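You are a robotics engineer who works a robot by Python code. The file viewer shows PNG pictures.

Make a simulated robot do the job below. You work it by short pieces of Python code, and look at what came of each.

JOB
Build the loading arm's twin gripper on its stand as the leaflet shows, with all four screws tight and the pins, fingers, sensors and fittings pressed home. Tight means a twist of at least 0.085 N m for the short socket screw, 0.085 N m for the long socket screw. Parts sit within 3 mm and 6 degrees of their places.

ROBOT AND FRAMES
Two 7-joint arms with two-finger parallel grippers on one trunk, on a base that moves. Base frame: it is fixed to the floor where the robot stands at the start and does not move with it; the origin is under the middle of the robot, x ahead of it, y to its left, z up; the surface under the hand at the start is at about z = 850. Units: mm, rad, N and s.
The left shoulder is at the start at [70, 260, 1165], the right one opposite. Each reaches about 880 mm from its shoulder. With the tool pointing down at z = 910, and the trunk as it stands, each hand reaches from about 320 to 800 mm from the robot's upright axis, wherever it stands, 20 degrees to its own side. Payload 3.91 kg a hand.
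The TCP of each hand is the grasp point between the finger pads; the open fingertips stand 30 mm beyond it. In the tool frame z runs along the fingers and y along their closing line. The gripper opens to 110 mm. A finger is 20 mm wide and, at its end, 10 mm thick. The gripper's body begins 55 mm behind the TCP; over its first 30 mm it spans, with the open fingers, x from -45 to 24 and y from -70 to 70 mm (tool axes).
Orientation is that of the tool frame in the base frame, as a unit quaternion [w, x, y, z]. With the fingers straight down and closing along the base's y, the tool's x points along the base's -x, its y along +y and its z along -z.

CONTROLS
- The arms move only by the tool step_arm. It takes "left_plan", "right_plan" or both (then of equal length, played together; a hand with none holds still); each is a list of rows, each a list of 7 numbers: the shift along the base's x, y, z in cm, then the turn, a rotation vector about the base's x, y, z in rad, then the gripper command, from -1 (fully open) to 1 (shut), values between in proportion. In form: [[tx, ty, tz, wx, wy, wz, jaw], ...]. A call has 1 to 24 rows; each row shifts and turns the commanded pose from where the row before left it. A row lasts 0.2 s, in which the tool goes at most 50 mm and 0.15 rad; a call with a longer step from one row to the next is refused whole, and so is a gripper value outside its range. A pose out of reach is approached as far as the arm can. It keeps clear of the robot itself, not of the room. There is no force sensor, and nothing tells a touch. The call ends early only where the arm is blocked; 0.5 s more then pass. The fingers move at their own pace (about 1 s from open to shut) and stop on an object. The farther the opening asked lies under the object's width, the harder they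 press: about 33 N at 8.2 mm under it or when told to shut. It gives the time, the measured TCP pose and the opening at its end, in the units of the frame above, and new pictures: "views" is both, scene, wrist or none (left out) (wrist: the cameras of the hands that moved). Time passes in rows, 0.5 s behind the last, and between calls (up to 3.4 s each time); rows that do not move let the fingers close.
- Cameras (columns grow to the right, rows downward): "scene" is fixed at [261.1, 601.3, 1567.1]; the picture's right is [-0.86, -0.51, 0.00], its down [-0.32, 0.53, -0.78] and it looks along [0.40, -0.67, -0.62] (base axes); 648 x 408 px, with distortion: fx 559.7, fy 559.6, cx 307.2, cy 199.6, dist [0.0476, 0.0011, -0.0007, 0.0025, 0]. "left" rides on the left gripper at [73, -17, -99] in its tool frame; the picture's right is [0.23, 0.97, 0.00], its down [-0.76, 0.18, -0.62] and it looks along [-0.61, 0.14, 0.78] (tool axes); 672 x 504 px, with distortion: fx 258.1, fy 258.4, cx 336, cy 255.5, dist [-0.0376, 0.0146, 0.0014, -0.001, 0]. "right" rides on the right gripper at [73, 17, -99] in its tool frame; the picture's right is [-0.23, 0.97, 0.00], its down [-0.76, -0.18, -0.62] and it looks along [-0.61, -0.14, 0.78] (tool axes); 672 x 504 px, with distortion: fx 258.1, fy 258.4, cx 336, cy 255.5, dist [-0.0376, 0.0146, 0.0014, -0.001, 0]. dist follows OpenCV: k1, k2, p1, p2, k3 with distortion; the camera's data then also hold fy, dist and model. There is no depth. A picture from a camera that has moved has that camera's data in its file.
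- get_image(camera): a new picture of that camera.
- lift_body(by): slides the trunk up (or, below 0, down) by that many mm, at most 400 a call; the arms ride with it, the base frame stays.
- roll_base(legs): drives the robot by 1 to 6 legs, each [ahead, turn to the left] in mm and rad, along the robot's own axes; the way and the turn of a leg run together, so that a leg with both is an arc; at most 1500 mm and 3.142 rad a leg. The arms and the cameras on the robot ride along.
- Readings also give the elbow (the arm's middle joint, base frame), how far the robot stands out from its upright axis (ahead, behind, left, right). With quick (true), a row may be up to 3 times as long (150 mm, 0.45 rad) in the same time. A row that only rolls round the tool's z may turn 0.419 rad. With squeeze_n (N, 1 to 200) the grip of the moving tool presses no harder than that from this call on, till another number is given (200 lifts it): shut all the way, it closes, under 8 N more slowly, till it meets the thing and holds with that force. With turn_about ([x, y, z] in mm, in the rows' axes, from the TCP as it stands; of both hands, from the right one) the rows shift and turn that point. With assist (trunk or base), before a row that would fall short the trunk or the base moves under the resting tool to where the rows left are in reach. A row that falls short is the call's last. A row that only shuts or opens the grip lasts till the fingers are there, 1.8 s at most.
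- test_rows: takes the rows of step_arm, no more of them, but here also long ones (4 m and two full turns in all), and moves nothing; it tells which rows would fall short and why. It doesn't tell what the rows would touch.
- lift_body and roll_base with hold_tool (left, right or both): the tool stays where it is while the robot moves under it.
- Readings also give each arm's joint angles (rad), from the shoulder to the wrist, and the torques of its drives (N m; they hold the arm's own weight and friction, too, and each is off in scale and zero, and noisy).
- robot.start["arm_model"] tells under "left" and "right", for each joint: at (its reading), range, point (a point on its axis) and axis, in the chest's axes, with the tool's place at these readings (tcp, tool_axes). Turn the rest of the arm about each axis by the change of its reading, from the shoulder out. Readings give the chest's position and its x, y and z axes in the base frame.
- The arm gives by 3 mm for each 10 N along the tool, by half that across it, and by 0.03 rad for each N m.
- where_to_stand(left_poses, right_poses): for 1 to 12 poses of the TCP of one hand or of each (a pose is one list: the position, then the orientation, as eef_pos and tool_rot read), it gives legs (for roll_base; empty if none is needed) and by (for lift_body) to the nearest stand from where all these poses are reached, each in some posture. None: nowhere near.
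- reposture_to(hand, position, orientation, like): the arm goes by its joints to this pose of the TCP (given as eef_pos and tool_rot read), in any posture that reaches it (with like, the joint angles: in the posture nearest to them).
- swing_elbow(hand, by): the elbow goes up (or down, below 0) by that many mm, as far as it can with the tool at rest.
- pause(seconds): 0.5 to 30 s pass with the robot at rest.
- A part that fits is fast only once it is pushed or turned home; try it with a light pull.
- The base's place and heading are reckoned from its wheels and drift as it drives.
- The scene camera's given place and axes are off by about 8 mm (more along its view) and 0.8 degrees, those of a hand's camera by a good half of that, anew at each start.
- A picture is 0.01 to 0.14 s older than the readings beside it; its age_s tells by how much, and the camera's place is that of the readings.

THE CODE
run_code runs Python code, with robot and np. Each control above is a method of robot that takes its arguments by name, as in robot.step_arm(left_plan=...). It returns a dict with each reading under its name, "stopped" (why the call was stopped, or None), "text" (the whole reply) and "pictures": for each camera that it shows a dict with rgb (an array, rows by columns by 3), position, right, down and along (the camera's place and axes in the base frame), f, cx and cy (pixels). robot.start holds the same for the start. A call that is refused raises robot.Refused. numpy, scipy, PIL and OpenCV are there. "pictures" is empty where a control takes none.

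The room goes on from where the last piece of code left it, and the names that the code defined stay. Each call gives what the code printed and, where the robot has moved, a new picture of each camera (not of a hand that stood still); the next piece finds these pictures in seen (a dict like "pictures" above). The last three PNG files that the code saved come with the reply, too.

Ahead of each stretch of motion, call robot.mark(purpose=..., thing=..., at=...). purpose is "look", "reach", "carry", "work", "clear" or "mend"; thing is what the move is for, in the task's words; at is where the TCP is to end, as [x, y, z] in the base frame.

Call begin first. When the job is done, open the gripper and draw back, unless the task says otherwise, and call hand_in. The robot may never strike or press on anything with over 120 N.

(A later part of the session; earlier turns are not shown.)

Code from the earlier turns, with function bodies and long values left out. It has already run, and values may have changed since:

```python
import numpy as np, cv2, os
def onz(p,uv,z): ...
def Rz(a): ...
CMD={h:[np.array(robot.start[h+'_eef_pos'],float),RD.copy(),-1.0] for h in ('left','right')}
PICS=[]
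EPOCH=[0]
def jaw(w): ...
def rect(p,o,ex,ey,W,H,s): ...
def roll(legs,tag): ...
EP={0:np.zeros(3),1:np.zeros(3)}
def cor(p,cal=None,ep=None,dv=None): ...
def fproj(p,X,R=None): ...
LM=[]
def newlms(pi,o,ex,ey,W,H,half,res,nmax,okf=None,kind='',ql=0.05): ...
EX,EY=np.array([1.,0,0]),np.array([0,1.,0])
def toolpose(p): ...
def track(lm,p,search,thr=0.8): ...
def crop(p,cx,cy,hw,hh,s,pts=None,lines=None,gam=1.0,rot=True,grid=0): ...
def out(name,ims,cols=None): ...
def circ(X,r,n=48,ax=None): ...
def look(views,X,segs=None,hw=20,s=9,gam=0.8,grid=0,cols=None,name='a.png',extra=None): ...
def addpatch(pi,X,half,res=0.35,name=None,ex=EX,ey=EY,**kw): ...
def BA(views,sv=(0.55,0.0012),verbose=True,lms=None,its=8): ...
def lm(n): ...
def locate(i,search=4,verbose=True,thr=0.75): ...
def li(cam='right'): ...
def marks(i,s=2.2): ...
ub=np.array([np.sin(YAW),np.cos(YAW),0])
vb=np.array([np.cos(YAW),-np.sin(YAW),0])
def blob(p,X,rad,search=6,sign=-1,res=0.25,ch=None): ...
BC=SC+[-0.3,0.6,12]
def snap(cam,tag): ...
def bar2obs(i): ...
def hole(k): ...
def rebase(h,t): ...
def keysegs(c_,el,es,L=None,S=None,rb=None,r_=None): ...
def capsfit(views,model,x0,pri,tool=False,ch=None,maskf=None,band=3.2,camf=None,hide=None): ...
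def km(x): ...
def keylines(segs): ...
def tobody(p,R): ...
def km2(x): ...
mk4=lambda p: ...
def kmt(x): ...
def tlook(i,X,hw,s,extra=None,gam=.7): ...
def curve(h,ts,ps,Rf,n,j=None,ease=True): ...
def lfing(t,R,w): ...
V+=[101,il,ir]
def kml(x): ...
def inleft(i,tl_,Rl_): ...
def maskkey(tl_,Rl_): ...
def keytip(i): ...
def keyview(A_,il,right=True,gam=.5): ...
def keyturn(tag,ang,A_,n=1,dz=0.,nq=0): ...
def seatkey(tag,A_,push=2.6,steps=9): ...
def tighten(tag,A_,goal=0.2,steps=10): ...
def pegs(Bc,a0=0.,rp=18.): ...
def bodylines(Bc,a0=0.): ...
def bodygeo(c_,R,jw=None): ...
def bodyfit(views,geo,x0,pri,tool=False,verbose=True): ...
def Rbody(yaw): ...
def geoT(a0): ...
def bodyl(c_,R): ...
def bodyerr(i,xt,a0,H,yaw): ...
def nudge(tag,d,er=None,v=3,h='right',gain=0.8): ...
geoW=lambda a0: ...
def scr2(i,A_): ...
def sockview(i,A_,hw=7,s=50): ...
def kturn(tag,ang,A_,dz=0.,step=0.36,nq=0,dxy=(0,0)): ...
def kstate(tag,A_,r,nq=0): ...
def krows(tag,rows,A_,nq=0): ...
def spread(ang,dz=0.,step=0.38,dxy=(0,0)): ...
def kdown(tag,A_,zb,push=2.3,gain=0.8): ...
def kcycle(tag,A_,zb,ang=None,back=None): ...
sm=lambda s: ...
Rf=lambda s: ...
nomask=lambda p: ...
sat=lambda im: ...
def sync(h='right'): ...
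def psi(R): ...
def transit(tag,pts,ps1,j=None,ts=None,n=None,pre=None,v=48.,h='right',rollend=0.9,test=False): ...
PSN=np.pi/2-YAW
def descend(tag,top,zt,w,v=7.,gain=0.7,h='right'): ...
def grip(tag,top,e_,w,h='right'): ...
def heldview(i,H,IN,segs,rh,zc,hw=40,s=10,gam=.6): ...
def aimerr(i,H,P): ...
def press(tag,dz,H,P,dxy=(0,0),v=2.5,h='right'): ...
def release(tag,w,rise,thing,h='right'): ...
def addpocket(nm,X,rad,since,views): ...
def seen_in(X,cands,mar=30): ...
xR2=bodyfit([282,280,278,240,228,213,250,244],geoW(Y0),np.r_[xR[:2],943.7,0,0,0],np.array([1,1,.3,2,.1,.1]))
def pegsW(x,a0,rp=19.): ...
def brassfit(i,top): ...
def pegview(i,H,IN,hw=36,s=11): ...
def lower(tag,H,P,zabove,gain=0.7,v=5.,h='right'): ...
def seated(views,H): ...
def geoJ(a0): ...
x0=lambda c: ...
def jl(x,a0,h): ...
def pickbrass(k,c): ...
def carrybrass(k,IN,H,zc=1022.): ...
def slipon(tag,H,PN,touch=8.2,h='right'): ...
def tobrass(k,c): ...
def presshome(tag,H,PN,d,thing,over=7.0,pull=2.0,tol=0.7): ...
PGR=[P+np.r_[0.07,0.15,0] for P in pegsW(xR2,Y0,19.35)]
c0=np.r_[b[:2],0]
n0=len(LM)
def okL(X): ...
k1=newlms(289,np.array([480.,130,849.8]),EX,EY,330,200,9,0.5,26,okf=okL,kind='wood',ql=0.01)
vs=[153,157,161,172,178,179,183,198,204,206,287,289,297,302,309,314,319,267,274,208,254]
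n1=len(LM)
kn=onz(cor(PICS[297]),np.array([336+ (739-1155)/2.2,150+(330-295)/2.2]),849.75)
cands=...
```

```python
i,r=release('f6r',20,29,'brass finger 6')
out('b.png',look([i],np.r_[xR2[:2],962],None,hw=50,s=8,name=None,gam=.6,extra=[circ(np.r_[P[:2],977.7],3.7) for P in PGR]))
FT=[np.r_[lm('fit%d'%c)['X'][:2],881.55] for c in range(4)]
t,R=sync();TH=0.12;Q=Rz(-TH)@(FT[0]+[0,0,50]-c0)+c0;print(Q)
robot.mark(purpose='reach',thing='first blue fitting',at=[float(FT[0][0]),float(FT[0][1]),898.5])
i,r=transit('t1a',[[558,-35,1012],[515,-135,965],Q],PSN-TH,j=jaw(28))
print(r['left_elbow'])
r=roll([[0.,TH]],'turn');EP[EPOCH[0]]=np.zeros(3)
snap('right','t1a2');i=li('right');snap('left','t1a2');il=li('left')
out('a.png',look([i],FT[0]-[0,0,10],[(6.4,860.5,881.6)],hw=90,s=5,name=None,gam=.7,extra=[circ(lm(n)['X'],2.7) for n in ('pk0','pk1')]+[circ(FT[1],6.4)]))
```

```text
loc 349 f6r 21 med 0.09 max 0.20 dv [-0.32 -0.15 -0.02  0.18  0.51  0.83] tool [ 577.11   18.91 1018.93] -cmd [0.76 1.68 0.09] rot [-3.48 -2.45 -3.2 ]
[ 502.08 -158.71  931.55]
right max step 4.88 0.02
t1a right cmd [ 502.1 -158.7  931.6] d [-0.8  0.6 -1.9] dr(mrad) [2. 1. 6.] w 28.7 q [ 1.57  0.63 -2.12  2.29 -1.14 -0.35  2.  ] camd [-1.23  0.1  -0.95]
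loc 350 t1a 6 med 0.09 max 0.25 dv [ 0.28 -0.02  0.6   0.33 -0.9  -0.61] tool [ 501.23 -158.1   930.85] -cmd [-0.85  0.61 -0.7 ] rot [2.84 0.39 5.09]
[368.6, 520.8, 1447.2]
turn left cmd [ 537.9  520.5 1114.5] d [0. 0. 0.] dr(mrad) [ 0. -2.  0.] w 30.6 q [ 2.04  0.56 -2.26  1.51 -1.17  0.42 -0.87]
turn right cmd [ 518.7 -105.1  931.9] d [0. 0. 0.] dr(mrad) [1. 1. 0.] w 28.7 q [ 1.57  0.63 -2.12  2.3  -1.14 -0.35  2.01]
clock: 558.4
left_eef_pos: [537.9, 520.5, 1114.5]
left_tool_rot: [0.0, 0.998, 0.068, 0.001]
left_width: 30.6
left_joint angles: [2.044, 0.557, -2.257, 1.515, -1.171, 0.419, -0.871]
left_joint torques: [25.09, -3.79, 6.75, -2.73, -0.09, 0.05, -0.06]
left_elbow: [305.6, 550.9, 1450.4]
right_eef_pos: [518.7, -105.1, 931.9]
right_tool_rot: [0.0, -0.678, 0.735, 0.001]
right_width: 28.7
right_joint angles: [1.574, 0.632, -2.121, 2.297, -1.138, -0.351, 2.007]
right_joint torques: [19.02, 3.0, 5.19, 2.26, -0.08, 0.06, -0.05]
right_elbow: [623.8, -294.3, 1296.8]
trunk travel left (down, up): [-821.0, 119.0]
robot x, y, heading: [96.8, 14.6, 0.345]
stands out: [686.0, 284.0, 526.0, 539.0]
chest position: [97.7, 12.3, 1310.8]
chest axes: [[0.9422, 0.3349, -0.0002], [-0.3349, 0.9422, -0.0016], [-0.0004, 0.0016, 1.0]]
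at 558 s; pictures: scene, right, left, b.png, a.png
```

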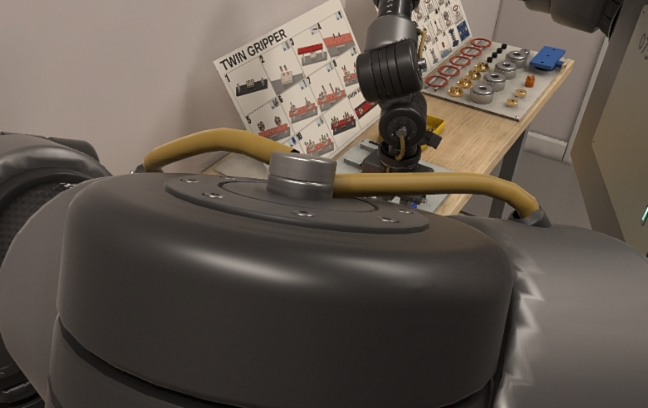

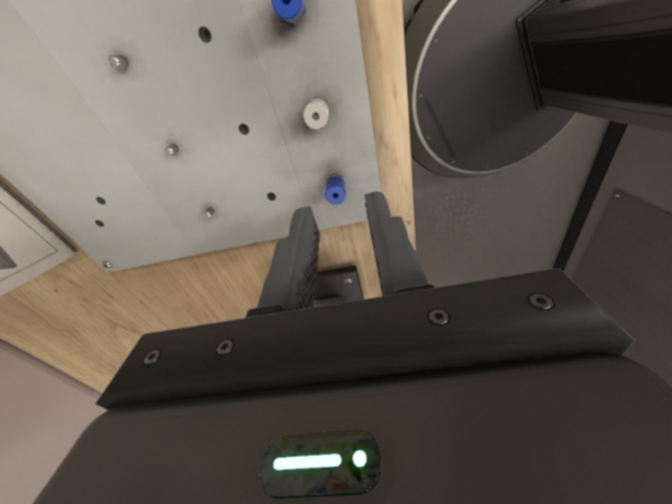

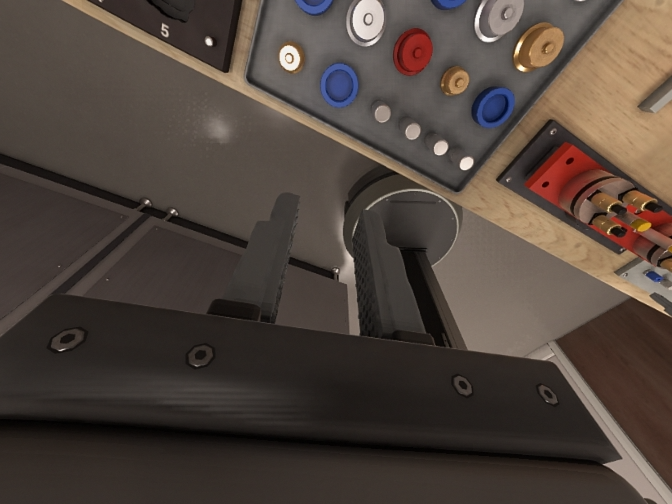

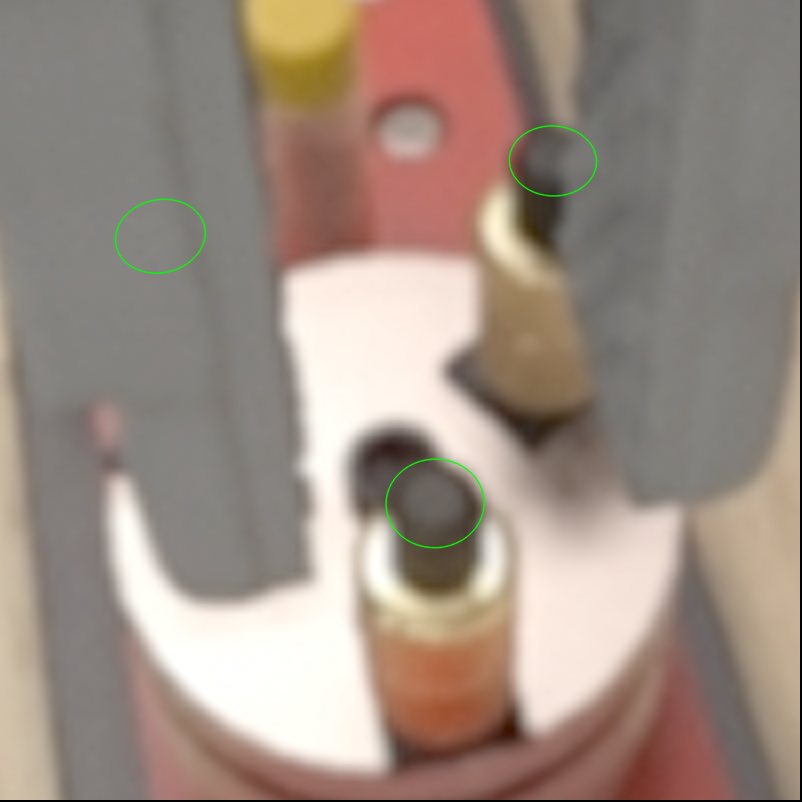

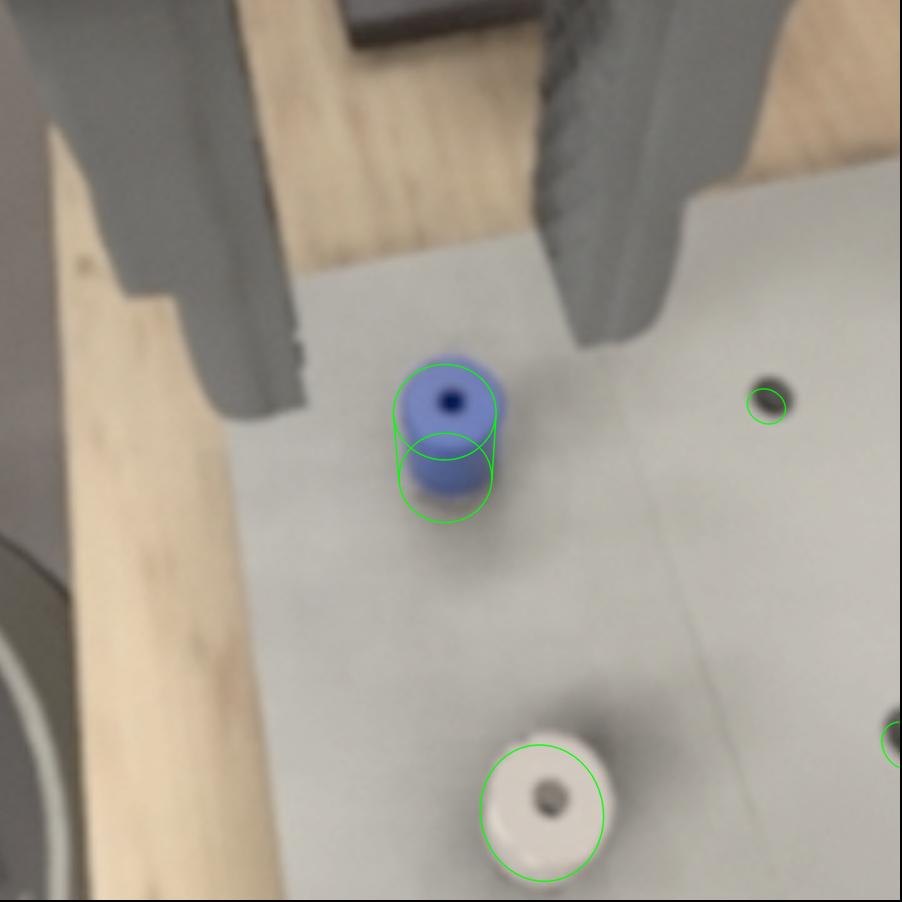

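```python
locate(i,search=6);locate(il,search=6)
V+= [350,i,il];BA(V,sv=(.45,.001),verbose=[350,i,il]);locate(i);locate(il)
BA(V,sv=(.45,.001),verbose=[350,i,il])
FT=[np.r_[lm('fit%d'%c)['X'][:2],881.55] for c in range(4)];print(FT)
t,R=sync();print(t,R.T@(FT[0]-t))
out('a.png',look([i],FT[0]-[0,0,10],[(6.4,860.5,881.6)],hw=90,s=5,name=None,gam=.7,extra=[circ(lm(n)['X'],2.7) for n in ('pk0','pk1')]+[circ(FT[1],6.4)]))
```

```text
loc 352 t1a2 4 med 0.11 max 0.22 dv [-1.06 -0.68 -0.41 -0.76  1.14 -0.36] tool [ 517.93 -105.76  931.68] -cmd [-0.77 -0.66 -0.22] rot [0.88 1.74 0.21]
loc 353 t1a2 29 med 0.15 max 0.89 dv [ 0.27 -1.45  0.39 -1.02 -0.17 -2.08] tool [ 538.74  519.66 1114.44] -cmd [ 0.84 -0.84 -0.06] rot [-3.27 -3.01 -2.88]
left [ 4.16 -2.36 11.85 -3.99  5.22  0.08] sd [0.1  0.12 0.17 0.36 0.33 0.34]
right [-2.5   2.01  1.24  3.28 -1.29  1.74] sd [0.07 0.1  0.14 0.26 0.25 0.26]
scene [ -3.53   8.   -10.31  -7.87  -3.88  10.83] sd [0.88 0.88 0.5  0.85 0.86 0.61]
{0: array([-0.24,  3.  ,  4.02]), 2: array([-0.85, -1.32, -2.82])} {'bar': 877.67, 'body': 896.48, 'wood': 849.59, 'fit': 881.5, 'fl': 895.74, 'bar2': 907.64}
350 right t1a 6 med 0.05 max 0.08 [ 0.29 -0.03  0.63  0.07 -0.8  -0.44]
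352 right t1a2 4 med 0.13 max 0.21 [-0.04  0.29 -0.27  0.11  0.29  0.26]
353 left t1a2 29 med 0.10 max 0.96 [ 0.03 -0.29  0.34 -0.54  0.36 -0.01]
loc 352 t1a2 4 med 0.11 max 0.16 dv [-0.01  0.31 -0.33  0.09  0.3   0.26] tool [ 517.88 -105.83  931.84] -cmd [-0.82 -0.73 -0.06] rot [ 1.73  0.9  -2.  ]
loc 353 t1a2 29 med 0.11 max 0.93 dv [ 0.1  -0.33  0.39 -0.42  0.47 -0.09] tool [ 539.18  519.49 1114.46] -cmd [ 1.28 -1.01 -0.04] rot [-2.67 -2.37 -3.72]
left [ 4.16 -2.36 11.85 -3.98  5.22  0.08] sd [0.1  0.12 0.17 0.36 0.33 0.34]
right [-2.5   2.01  1.24  3.28 -1.29  1.74] sd [0.07 0.1  0.14 0.26 0.25 0.26]
scene [ -3.53   8.   -10.31  -7.87  -3.88  10.83] sd [0.88 0.88 0.5  0.85 0.86 0.61]
{0: array([-0.24,  3.  ,  4.02]), 2: array([-0.85, -1.33, -2.84])} {'bar': 877.67, 'body': 896.48, 'wood': 849.59, 'fit': 881.5, 'fl': 895.74, 'bar2': 907.64}
350 right t1a 6 med 0.05 max 0.08 [ 0.29 -0.03  0.63  0.07 -0.8  -0.44]
352 right t1a2 4 med 0.13 max 0.21 [-0.04  0.29 -0.26  0.11  0.28  0.26]
353 left t1a2 29 med 0.11 max 0.94 [ 0.03 -0.3   0.34 -0.54  0.36 -0.01]
[array([ 520.02, -109.01,  881.55]), array([ 515.87, -154.8 ,  881.55]), array([ 511.79, -200.63,  881.55]), array([ 507.67, -246.44,  881.55])]
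[ 517.85 -105.85  931.91] [ 3.05 -2.47 50.35]
at 558 s; pictures: a.png
```

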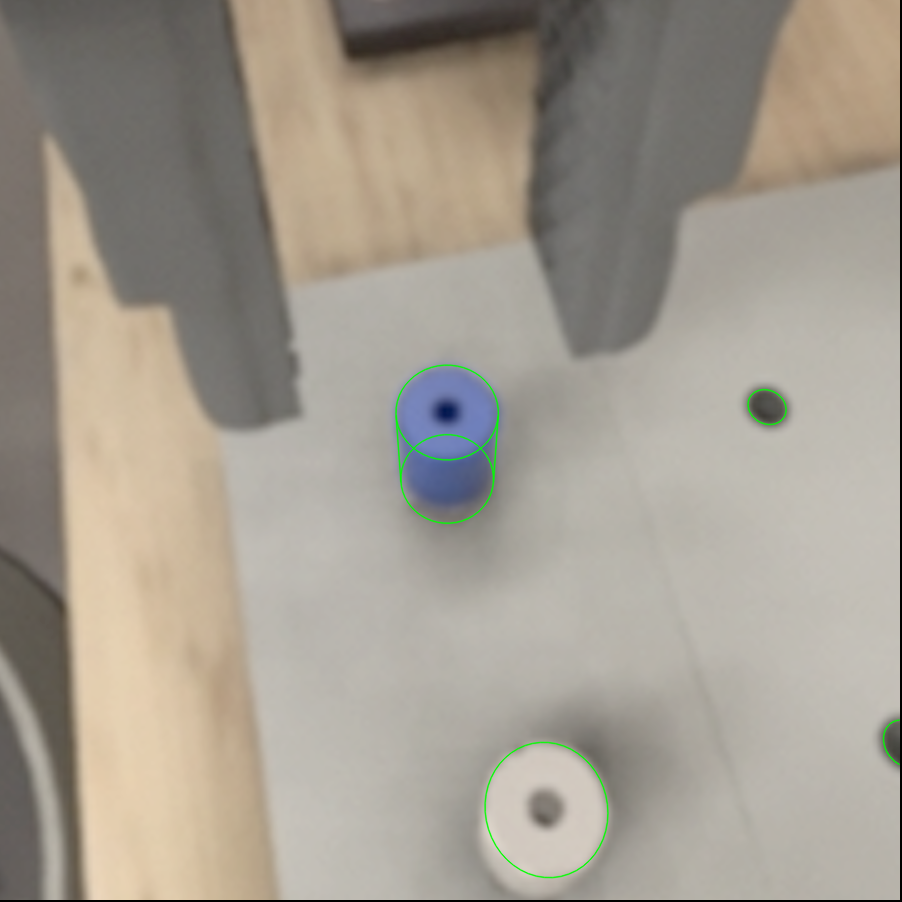

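```python
l=LM[0];ex_,ey_=l['ex'],l['ey'];o=l['X']-ex_*400-ey_*150
ims=[]
for k in (260,263,311,299,135,138):
    ims.append(rect(cor(PICS[k]),o,ex_,ey_,440,215,2.0))
out('a.png',ims,2)
```

```text
at 558 s; pictures: a.png
```

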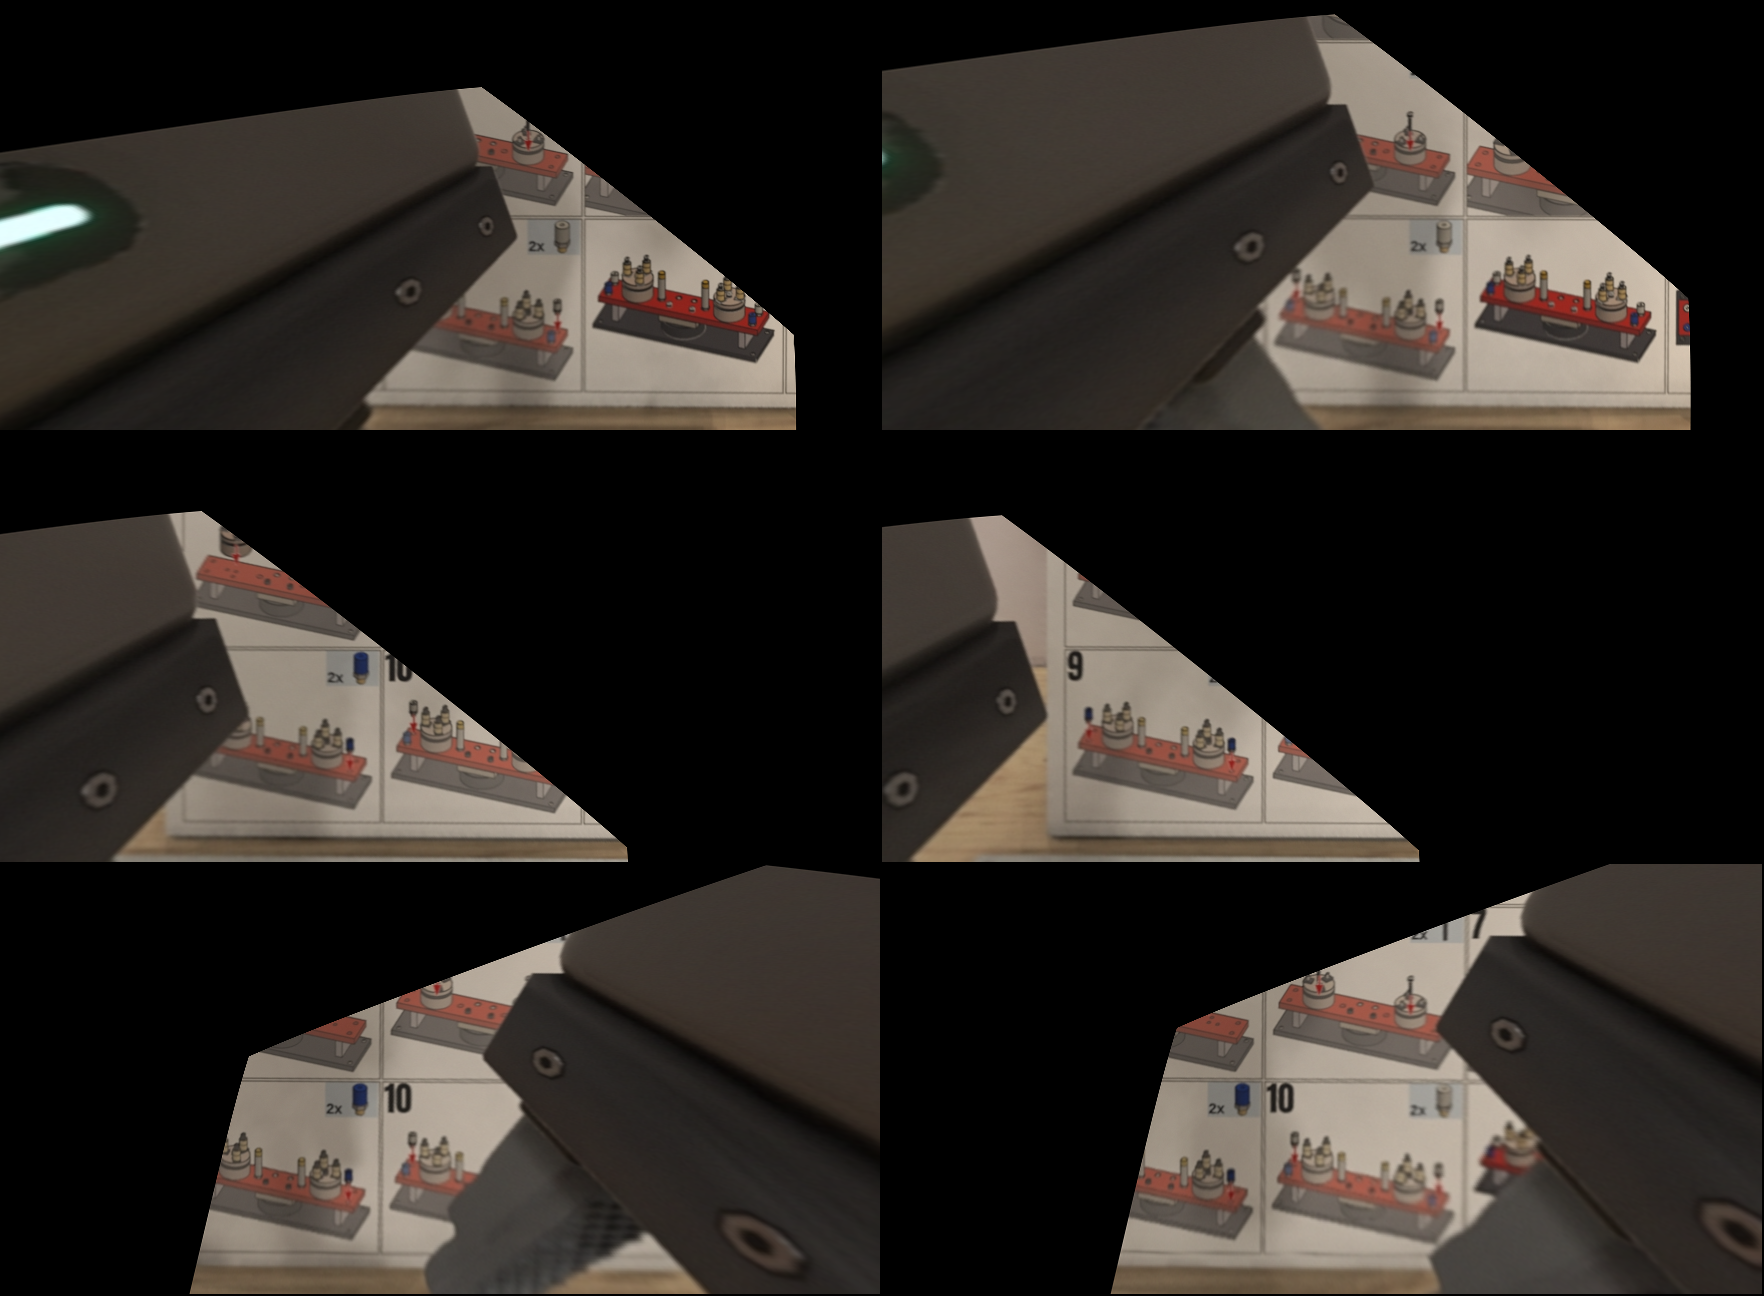

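```python
import inspect
print(FT)
for l in LM:
    if l.get('name') and l.get('until',1e9)>352: print(l['name'],l['X'].round(2),l.get('rad'),l.get('sign'),l.get('ch'),'T' in l,'sd' in l,len(l['obs']),352 in l['obs'],l.get('sd'))
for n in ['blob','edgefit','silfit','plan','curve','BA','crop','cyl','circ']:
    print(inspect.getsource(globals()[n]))
print(PSN, CMD['right'][0], psi(CMD['right'][1]))
out('a.png',[marks(352,1.8)]+look([352],FT[0],None,hw=60,s=5,name=None),1)
```

```text
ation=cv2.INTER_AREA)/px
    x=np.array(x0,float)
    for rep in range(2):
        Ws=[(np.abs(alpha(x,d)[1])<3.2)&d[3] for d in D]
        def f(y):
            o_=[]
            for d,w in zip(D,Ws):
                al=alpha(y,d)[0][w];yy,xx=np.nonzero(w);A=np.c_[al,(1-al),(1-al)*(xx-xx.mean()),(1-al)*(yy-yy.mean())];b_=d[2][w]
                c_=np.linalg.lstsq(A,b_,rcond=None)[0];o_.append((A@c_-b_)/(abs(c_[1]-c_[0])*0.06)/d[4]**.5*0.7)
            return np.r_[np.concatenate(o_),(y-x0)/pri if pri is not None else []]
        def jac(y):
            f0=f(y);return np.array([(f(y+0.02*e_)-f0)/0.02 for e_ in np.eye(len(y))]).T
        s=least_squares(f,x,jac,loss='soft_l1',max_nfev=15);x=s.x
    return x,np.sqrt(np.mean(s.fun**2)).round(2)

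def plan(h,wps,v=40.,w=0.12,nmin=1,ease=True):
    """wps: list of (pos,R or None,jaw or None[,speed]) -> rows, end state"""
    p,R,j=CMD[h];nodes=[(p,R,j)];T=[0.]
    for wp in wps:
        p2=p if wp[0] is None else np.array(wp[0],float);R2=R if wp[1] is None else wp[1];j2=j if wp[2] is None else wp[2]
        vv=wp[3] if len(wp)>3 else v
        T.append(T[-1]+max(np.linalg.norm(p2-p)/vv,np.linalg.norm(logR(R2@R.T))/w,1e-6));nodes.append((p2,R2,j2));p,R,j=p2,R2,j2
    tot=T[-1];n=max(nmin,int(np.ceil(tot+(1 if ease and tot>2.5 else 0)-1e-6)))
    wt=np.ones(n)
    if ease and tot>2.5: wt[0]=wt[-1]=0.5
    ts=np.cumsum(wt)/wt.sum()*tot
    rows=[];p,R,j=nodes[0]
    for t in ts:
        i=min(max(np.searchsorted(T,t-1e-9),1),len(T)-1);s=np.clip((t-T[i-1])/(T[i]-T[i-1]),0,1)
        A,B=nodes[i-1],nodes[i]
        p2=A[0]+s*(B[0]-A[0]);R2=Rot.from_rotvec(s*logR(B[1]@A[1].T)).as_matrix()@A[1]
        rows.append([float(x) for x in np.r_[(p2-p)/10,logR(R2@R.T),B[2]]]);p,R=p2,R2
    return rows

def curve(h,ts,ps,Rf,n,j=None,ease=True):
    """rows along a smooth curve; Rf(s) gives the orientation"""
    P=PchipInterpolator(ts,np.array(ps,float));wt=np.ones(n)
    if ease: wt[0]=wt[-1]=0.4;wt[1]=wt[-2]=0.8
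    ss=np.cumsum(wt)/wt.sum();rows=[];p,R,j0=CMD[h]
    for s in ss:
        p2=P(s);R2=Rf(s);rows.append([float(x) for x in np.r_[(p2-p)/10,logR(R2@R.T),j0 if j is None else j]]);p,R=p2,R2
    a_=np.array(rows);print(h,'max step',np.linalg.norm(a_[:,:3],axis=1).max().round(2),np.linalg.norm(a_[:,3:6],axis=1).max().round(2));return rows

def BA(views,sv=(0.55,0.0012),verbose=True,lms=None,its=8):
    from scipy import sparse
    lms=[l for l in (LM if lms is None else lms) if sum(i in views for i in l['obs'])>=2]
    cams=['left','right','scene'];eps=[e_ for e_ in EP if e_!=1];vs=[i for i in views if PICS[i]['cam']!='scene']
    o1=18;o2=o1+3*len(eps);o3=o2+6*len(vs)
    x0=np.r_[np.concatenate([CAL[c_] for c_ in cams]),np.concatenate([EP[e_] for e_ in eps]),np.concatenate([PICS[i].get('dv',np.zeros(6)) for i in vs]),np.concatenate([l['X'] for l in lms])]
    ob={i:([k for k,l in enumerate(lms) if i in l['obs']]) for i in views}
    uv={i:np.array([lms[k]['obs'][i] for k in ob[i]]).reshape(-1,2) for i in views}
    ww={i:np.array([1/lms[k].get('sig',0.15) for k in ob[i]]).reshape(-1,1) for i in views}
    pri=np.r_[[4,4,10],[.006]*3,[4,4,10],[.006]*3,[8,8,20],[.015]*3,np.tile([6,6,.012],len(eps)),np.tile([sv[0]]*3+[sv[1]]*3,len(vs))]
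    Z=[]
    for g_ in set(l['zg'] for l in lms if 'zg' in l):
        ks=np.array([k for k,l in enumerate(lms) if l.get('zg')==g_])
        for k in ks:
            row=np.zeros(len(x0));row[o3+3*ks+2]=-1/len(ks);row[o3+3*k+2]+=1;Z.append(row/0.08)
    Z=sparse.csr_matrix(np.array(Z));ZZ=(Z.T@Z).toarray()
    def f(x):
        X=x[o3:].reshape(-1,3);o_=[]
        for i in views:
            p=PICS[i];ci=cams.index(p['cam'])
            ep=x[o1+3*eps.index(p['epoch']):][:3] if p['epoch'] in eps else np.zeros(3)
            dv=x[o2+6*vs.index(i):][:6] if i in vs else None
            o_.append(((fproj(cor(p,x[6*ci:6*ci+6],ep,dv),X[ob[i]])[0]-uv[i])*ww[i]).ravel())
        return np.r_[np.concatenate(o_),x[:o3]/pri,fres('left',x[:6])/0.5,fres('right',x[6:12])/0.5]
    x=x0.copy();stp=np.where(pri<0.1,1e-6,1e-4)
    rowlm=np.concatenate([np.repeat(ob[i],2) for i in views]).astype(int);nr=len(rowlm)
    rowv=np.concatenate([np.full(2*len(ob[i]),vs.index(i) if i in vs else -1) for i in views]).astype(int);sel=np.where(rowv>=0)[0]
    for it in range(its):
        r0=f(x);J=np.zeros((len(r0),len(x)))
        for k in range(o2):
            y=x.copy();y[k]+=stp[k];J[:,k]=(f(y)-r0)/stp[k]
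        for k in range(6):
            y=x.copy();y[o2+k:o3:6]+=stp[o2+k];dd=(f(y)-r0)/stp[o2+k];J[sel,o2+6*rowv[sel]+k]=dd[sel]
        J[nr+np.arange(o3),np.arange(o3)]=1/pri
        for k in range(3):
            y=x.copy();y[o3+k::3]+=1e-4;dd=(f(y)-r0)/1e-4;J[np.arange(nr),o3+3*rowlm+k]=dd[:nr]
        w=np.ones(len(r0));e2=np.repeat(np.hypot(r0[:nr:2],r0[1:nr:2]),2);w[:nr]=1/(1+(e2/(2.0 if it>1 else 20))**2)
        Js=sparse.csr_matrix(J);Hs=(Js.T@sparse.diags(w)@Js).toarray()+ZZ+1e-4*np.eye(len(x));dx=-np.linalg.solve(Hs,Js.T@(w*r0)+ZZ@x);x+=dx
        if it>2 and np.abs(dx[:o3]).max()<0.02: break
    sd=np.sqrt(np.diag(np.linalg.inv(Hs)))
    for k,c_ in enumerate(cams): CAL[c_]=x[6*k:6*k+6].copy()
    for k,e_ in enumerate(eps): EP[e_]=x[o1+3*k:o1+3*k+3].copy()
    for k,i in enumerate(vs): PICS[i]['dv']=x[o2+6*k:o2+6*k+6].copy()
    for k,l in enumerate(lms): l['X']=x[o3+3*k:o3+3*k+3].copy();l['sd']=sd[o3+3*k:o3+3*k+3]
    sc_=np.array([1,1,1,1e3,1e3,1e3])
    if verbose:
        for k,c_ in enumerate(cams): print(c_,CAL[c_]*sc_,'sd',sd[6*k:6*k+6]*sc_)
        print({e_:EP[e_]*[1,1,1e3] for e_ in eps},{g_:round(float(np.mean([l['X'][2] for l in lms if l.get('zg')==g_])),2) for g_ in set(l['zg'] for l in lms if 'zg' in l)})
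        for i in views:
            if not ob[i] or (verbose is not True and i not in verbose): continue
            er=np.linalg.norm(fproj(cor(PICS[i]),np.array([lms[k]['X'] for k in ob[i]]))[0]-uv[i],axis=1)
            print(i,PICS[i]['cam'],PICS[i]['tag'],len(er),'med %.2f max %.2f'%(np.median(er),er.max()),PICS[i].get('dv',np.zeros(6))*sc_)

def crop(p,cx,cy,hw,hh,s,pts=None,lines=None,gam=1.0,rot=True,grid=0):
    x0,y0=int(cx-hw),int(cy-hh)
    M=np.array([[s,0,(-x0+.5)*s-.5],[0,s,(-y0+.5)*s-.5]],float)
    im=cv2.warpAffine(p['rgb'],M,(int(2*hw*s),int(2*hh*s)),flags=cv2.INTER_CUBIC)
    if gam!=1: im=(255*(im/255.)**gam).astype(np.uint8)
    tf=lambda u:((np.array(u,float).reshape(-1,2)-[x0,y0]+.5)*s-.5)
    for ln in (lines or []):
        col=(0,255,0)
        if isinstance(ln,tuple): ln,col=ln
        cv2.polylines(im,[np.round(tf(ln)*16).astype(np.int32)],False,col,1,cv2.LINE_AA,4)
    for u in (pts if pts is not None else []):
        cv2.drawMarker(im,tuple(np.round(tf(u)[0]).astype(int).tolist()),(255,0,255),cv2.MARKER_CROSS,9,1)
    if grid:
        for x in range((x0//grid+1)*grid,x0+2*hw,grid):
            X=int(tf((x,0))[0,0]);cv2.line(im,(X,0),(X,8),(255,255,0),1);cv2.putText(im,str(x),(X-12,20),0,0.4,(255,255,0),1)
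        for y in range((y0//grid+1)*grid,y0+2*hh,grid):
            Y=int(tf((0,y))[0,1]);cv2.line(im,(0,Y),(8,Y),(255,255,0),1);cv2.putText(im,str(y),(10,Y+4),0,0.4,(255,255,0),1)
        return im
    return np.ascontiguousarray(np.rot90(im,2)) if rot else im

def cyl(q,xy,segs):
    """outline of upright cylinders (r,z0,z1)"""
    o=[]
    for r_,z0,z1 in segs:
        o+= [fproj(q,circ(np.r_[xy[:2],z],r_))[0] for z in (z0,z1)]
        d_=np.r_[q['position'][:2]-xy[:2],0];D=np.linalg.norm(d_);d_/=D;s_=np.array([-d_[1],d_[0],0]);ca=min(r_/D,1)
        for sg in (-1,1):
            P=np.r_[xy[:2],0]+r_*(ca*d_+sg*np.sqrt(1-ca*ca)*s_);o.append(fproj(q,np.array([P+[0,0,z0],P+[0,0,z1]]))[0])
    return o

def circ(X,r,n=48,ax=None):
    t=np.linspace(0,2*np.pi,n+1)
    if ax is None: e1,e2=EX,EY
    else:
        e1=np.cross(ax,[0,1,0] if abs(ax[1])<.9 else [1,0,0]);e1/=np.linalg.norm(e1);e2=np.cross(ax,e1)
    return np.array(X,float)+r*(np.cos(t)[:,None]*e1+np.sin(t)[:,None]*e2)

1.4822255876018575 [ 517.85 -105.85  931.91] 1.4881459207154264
at 558 s; pictures: a.png
```

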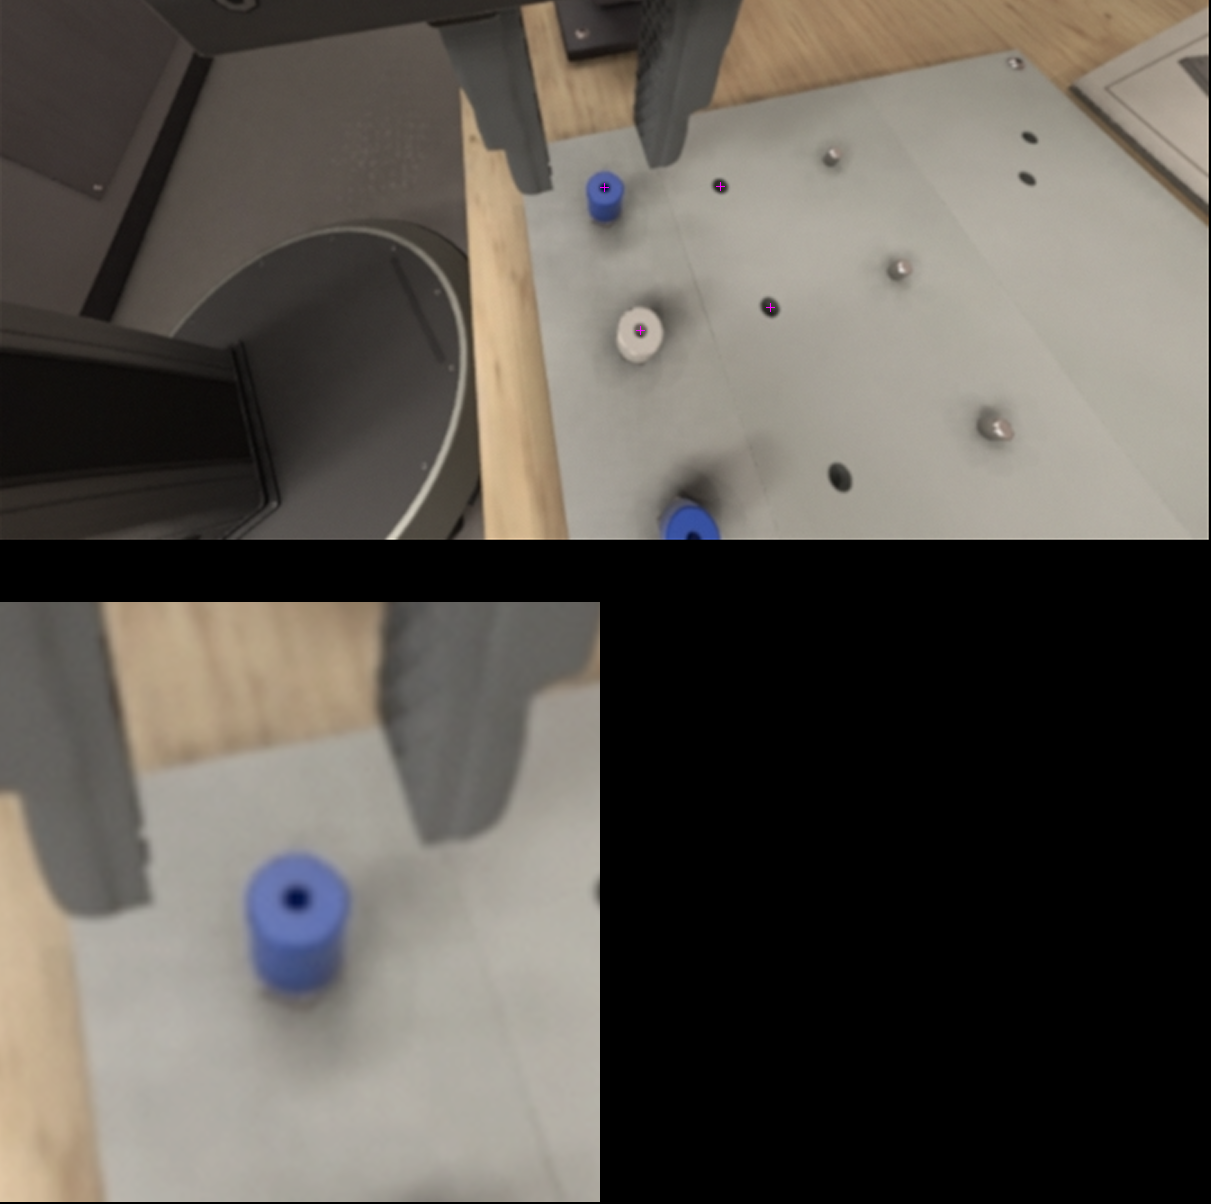

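```python
print(FT)
for l in LM:
    if l.get('until',1e9)>352 and (l.get('name') or 352 in l['obs']): print(l.get('name'),l['X'].round(2),l.get('rad'),l.get('sign'),l.get('ch'),'T' in l,len(l['obs']),352 in l['obs'],np.round(l.get('sd',0),2))
out('a.png',[crop(PICS[352],336,252,336,252,1.5,pts=[l['obs'][352] for l in LM if 352 in l['obs']])])
```

```text
[array([ 520.02, -109.01,  881.55]), array([ 515.87, -154.8 ,  881.55]), array([ 511.79, -200.63,  881.55]), array([ 507.67, -246.44,  881.55])]
bs_nr [ 474.84 -363.15  860.99] None None None True 16 False [0.15 0.16 0.5 ]
bs_nl [498.84 -80.53 860.58] None None None True 39 False [0.13 0.31 0.31]
bs_fr [ 706.93 -383.59  860.94] None None None True 3 False [0.43 0.28 0.66]
fit0 [ 520.02 -109.01  881.51] 1.8 None <function <lambda> at 0x7f2f470b2980> False 89 True [0.09 0.09 0.17]
fit1 [ 515.87 -154.8   881.48] 1.8 None <function <lambda> at 0x7f2f470b2980> False 64 True [0.1  0.1  0.18]
fit2 [ 511.79 -200.63  881.51] 1.8 None <function <lambda> at 0x7f2f470b2980> False 50 False [0.1  0.1  0.18]
fit3 [ 507.67 -246.44  881.5 ] 1.8 None <function <lambda> at 0x7f2f470b2980> False 53 False [0.1  0.1  0.18]
holePinB [ 546.31 -342.23  860.4 ] 4.7 None None False 35 False [0.11 0.11 0.2 ]
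BfarL [612.95 251.77 907.66] 3.9 None <function <lambda> at 0x7f2f470b00e0> False 69 False [0.1  0.11 0.18]
BnearL [581.1  254.62 907.66] 3.9 None <function <lambda> at 0x7f2f470b00e0> False 80 False [0.1  0.11 0.17]
BfarR [589.44 -11.12 907.65] 3.9 None <function <lambda> at 0x7f2f470b00e0> False 91 False [0.07 0.09 0.17]
BnearR [557.61  -8.25 907.66] 3.9 None <function <lambda> at 0x7f2f470b00e0> False 91 False [0.07 0.09 0.17]
bh2f [ 697.29 -215.22  860.45] 3.0 None None False 54 False [0.11 0.1  0.18]
bh2o [ 679.94 -229.74  860.44] 3.0 None None False 41 False [0.11 0.1  0.19]
pk0 [ 566.82 -113.2   860.44] 2.6 None None False 33 True [0.09 0.09 0.2 ]
pk1 [ 562.7  -158.99  860.5 ] 2.6 None None False 32 True [0.1  0.09 0.2 ]
holePinA [ 550.47 -296.43  860.46] 4.7 None None False 15 False [0.11 0.11 0.22]
pk2 [ 559.51 -204.84  860.4 ] 2.6 None None False 1 False 0
pk3 [ 554.54 -250.61  860.43] 2.6 None None False 11 False [0.11 0.11 0.2 ]
at 558 s; pictures: a.png
```

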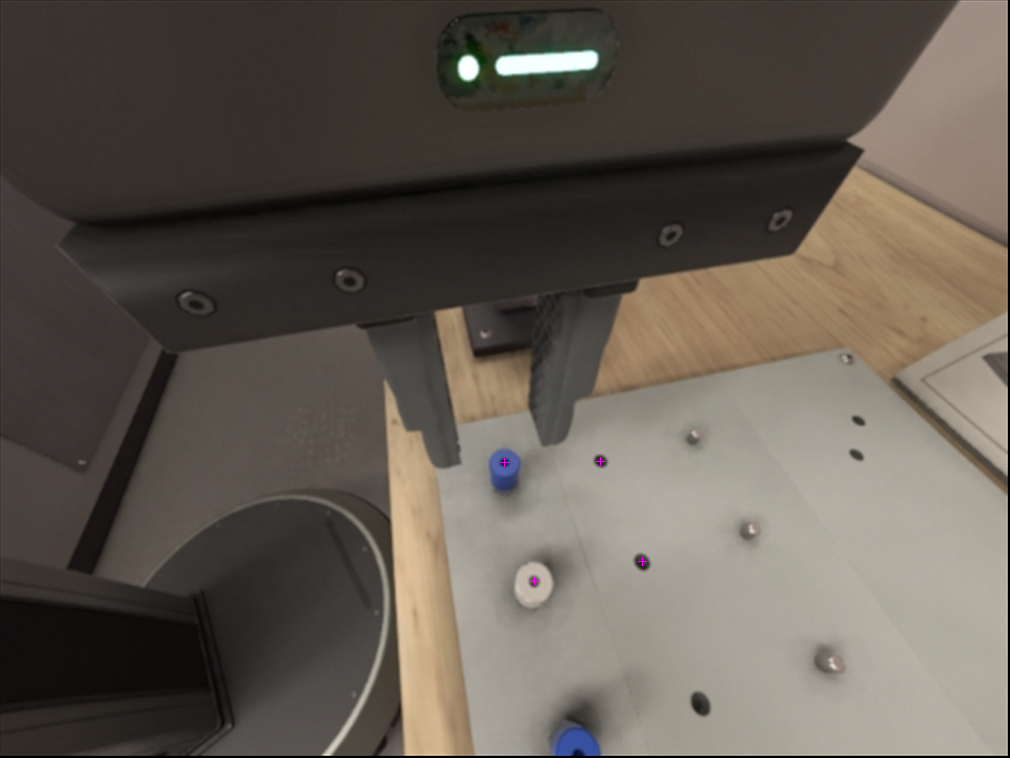

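```python
robot.mark(purpose='reach',thing='first blue fitting',at=[520.0,-109.0,898.5])
e_=descend('blue1 down',FT[0],17.,28.,gain=0.85)
i=li('right');out('a.png',[marks(i,1.6)]+look([i],FT[0],[(6.4,860.4,881.5)],hw=50,s=6,name=None),1)
```

```text
loc 354 blue1 down 3 med 0.13 max 0.17 dv [ 0.67  0.49 -0.39  0.32  0.03 -0.1 ] tool [ 520.43 -109.53  897.98] -cmd [ 0.74 -1.   -0.57] rot [2.35 0.52 0.22]
top in tool [-0.45  0.44 16.43]
at 560 s; pictures: scene, right, a.png
```

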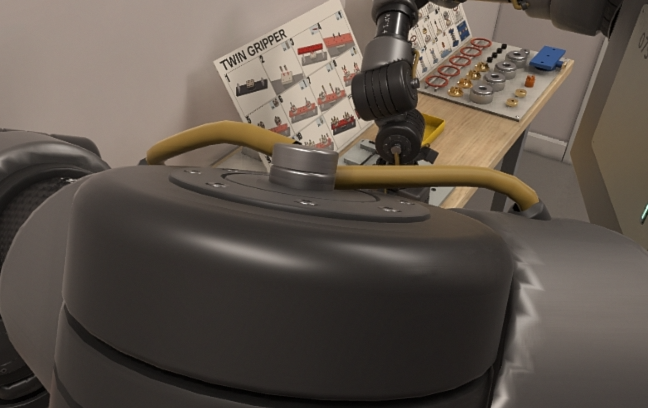

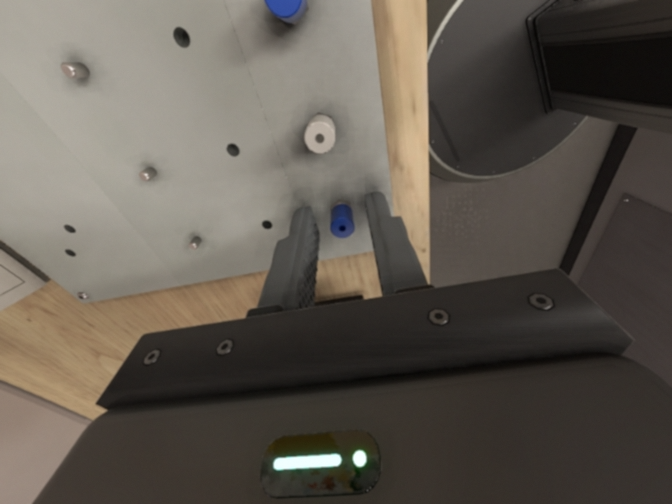

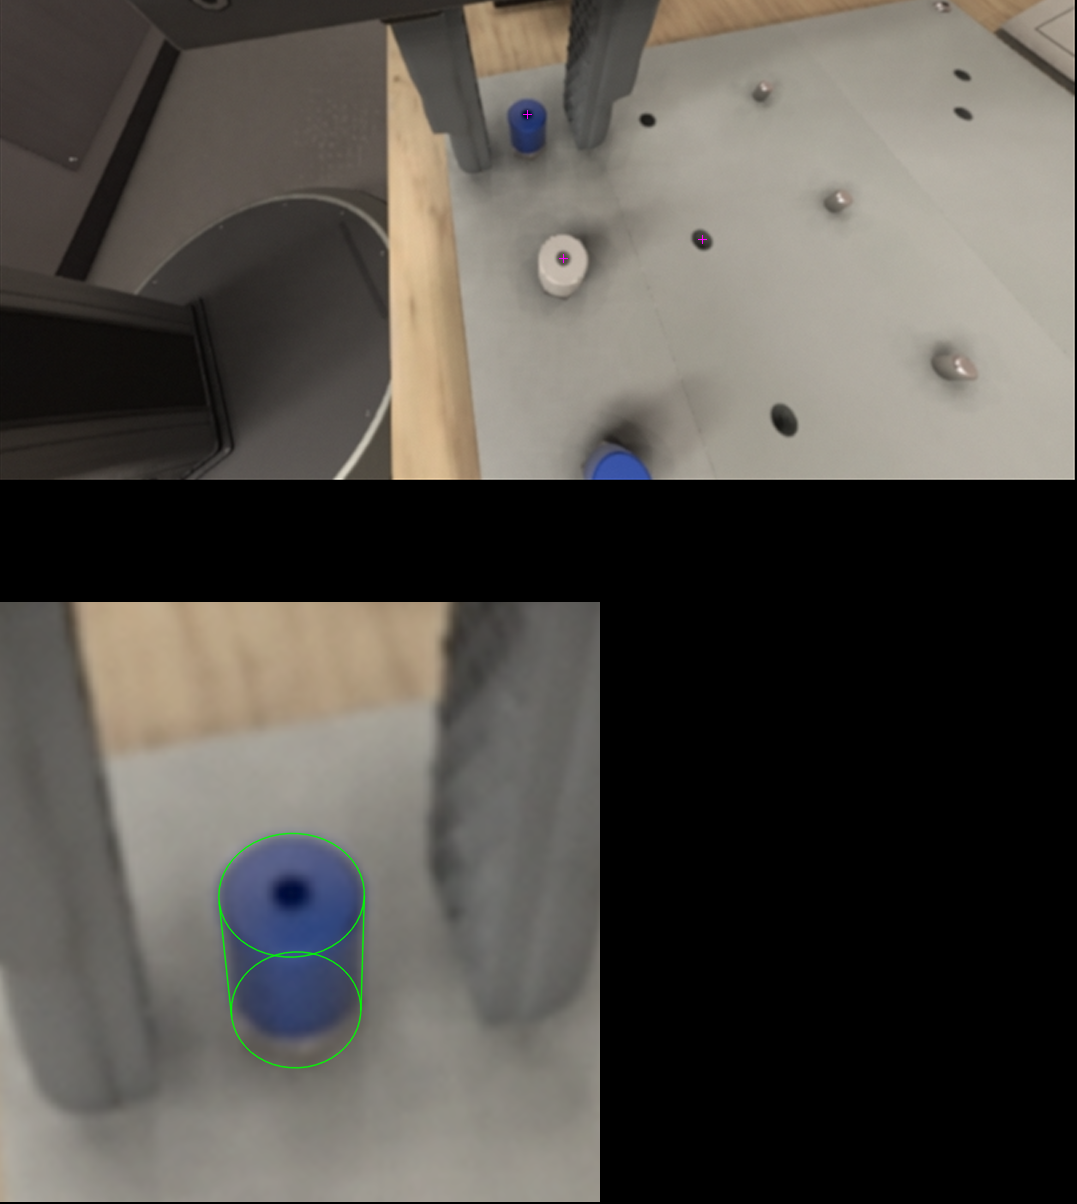

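```python
i,e_,r=grip('blue1 grip',FT[0],e_,28.)
def fitin(i,zt,name='fit0',guess=(0,0)):
    """top hole of the held fitting in the tool frame, on the plane tool z = zt"""
    p=PICS[i];t,R=toolpose(p);l=lm(name);X=t+R@np.r_[guess,zt]
    u=blob(p,X,1.8,3,-1,ch=l['ch'])
    if u is None: return None
    return R.T@(onz(cor(p),u,X[2])-t)
print(fitin(i,e_[2]))
out('a.png',[marks(i,1.6)]+look([i],FT[0],[(6.4,860.4,881.5)],hw=40,s=8,name=None),1)
```

```text
loc 355 blue1 grip 3 med 0.11 max 0.20 dv [ 0.66  0.48 -0.4   0.13  0.    0.33] tool [ 520.51 -109.51  897.79] -cmd [ 0.82 -0.98 -0.76] rot [2.17 2.21 0.61]
gripped, top in tool [-0.43  0.49 16.24] w 11.9
None
at 561 s; pictures: scene, right, a.png
```

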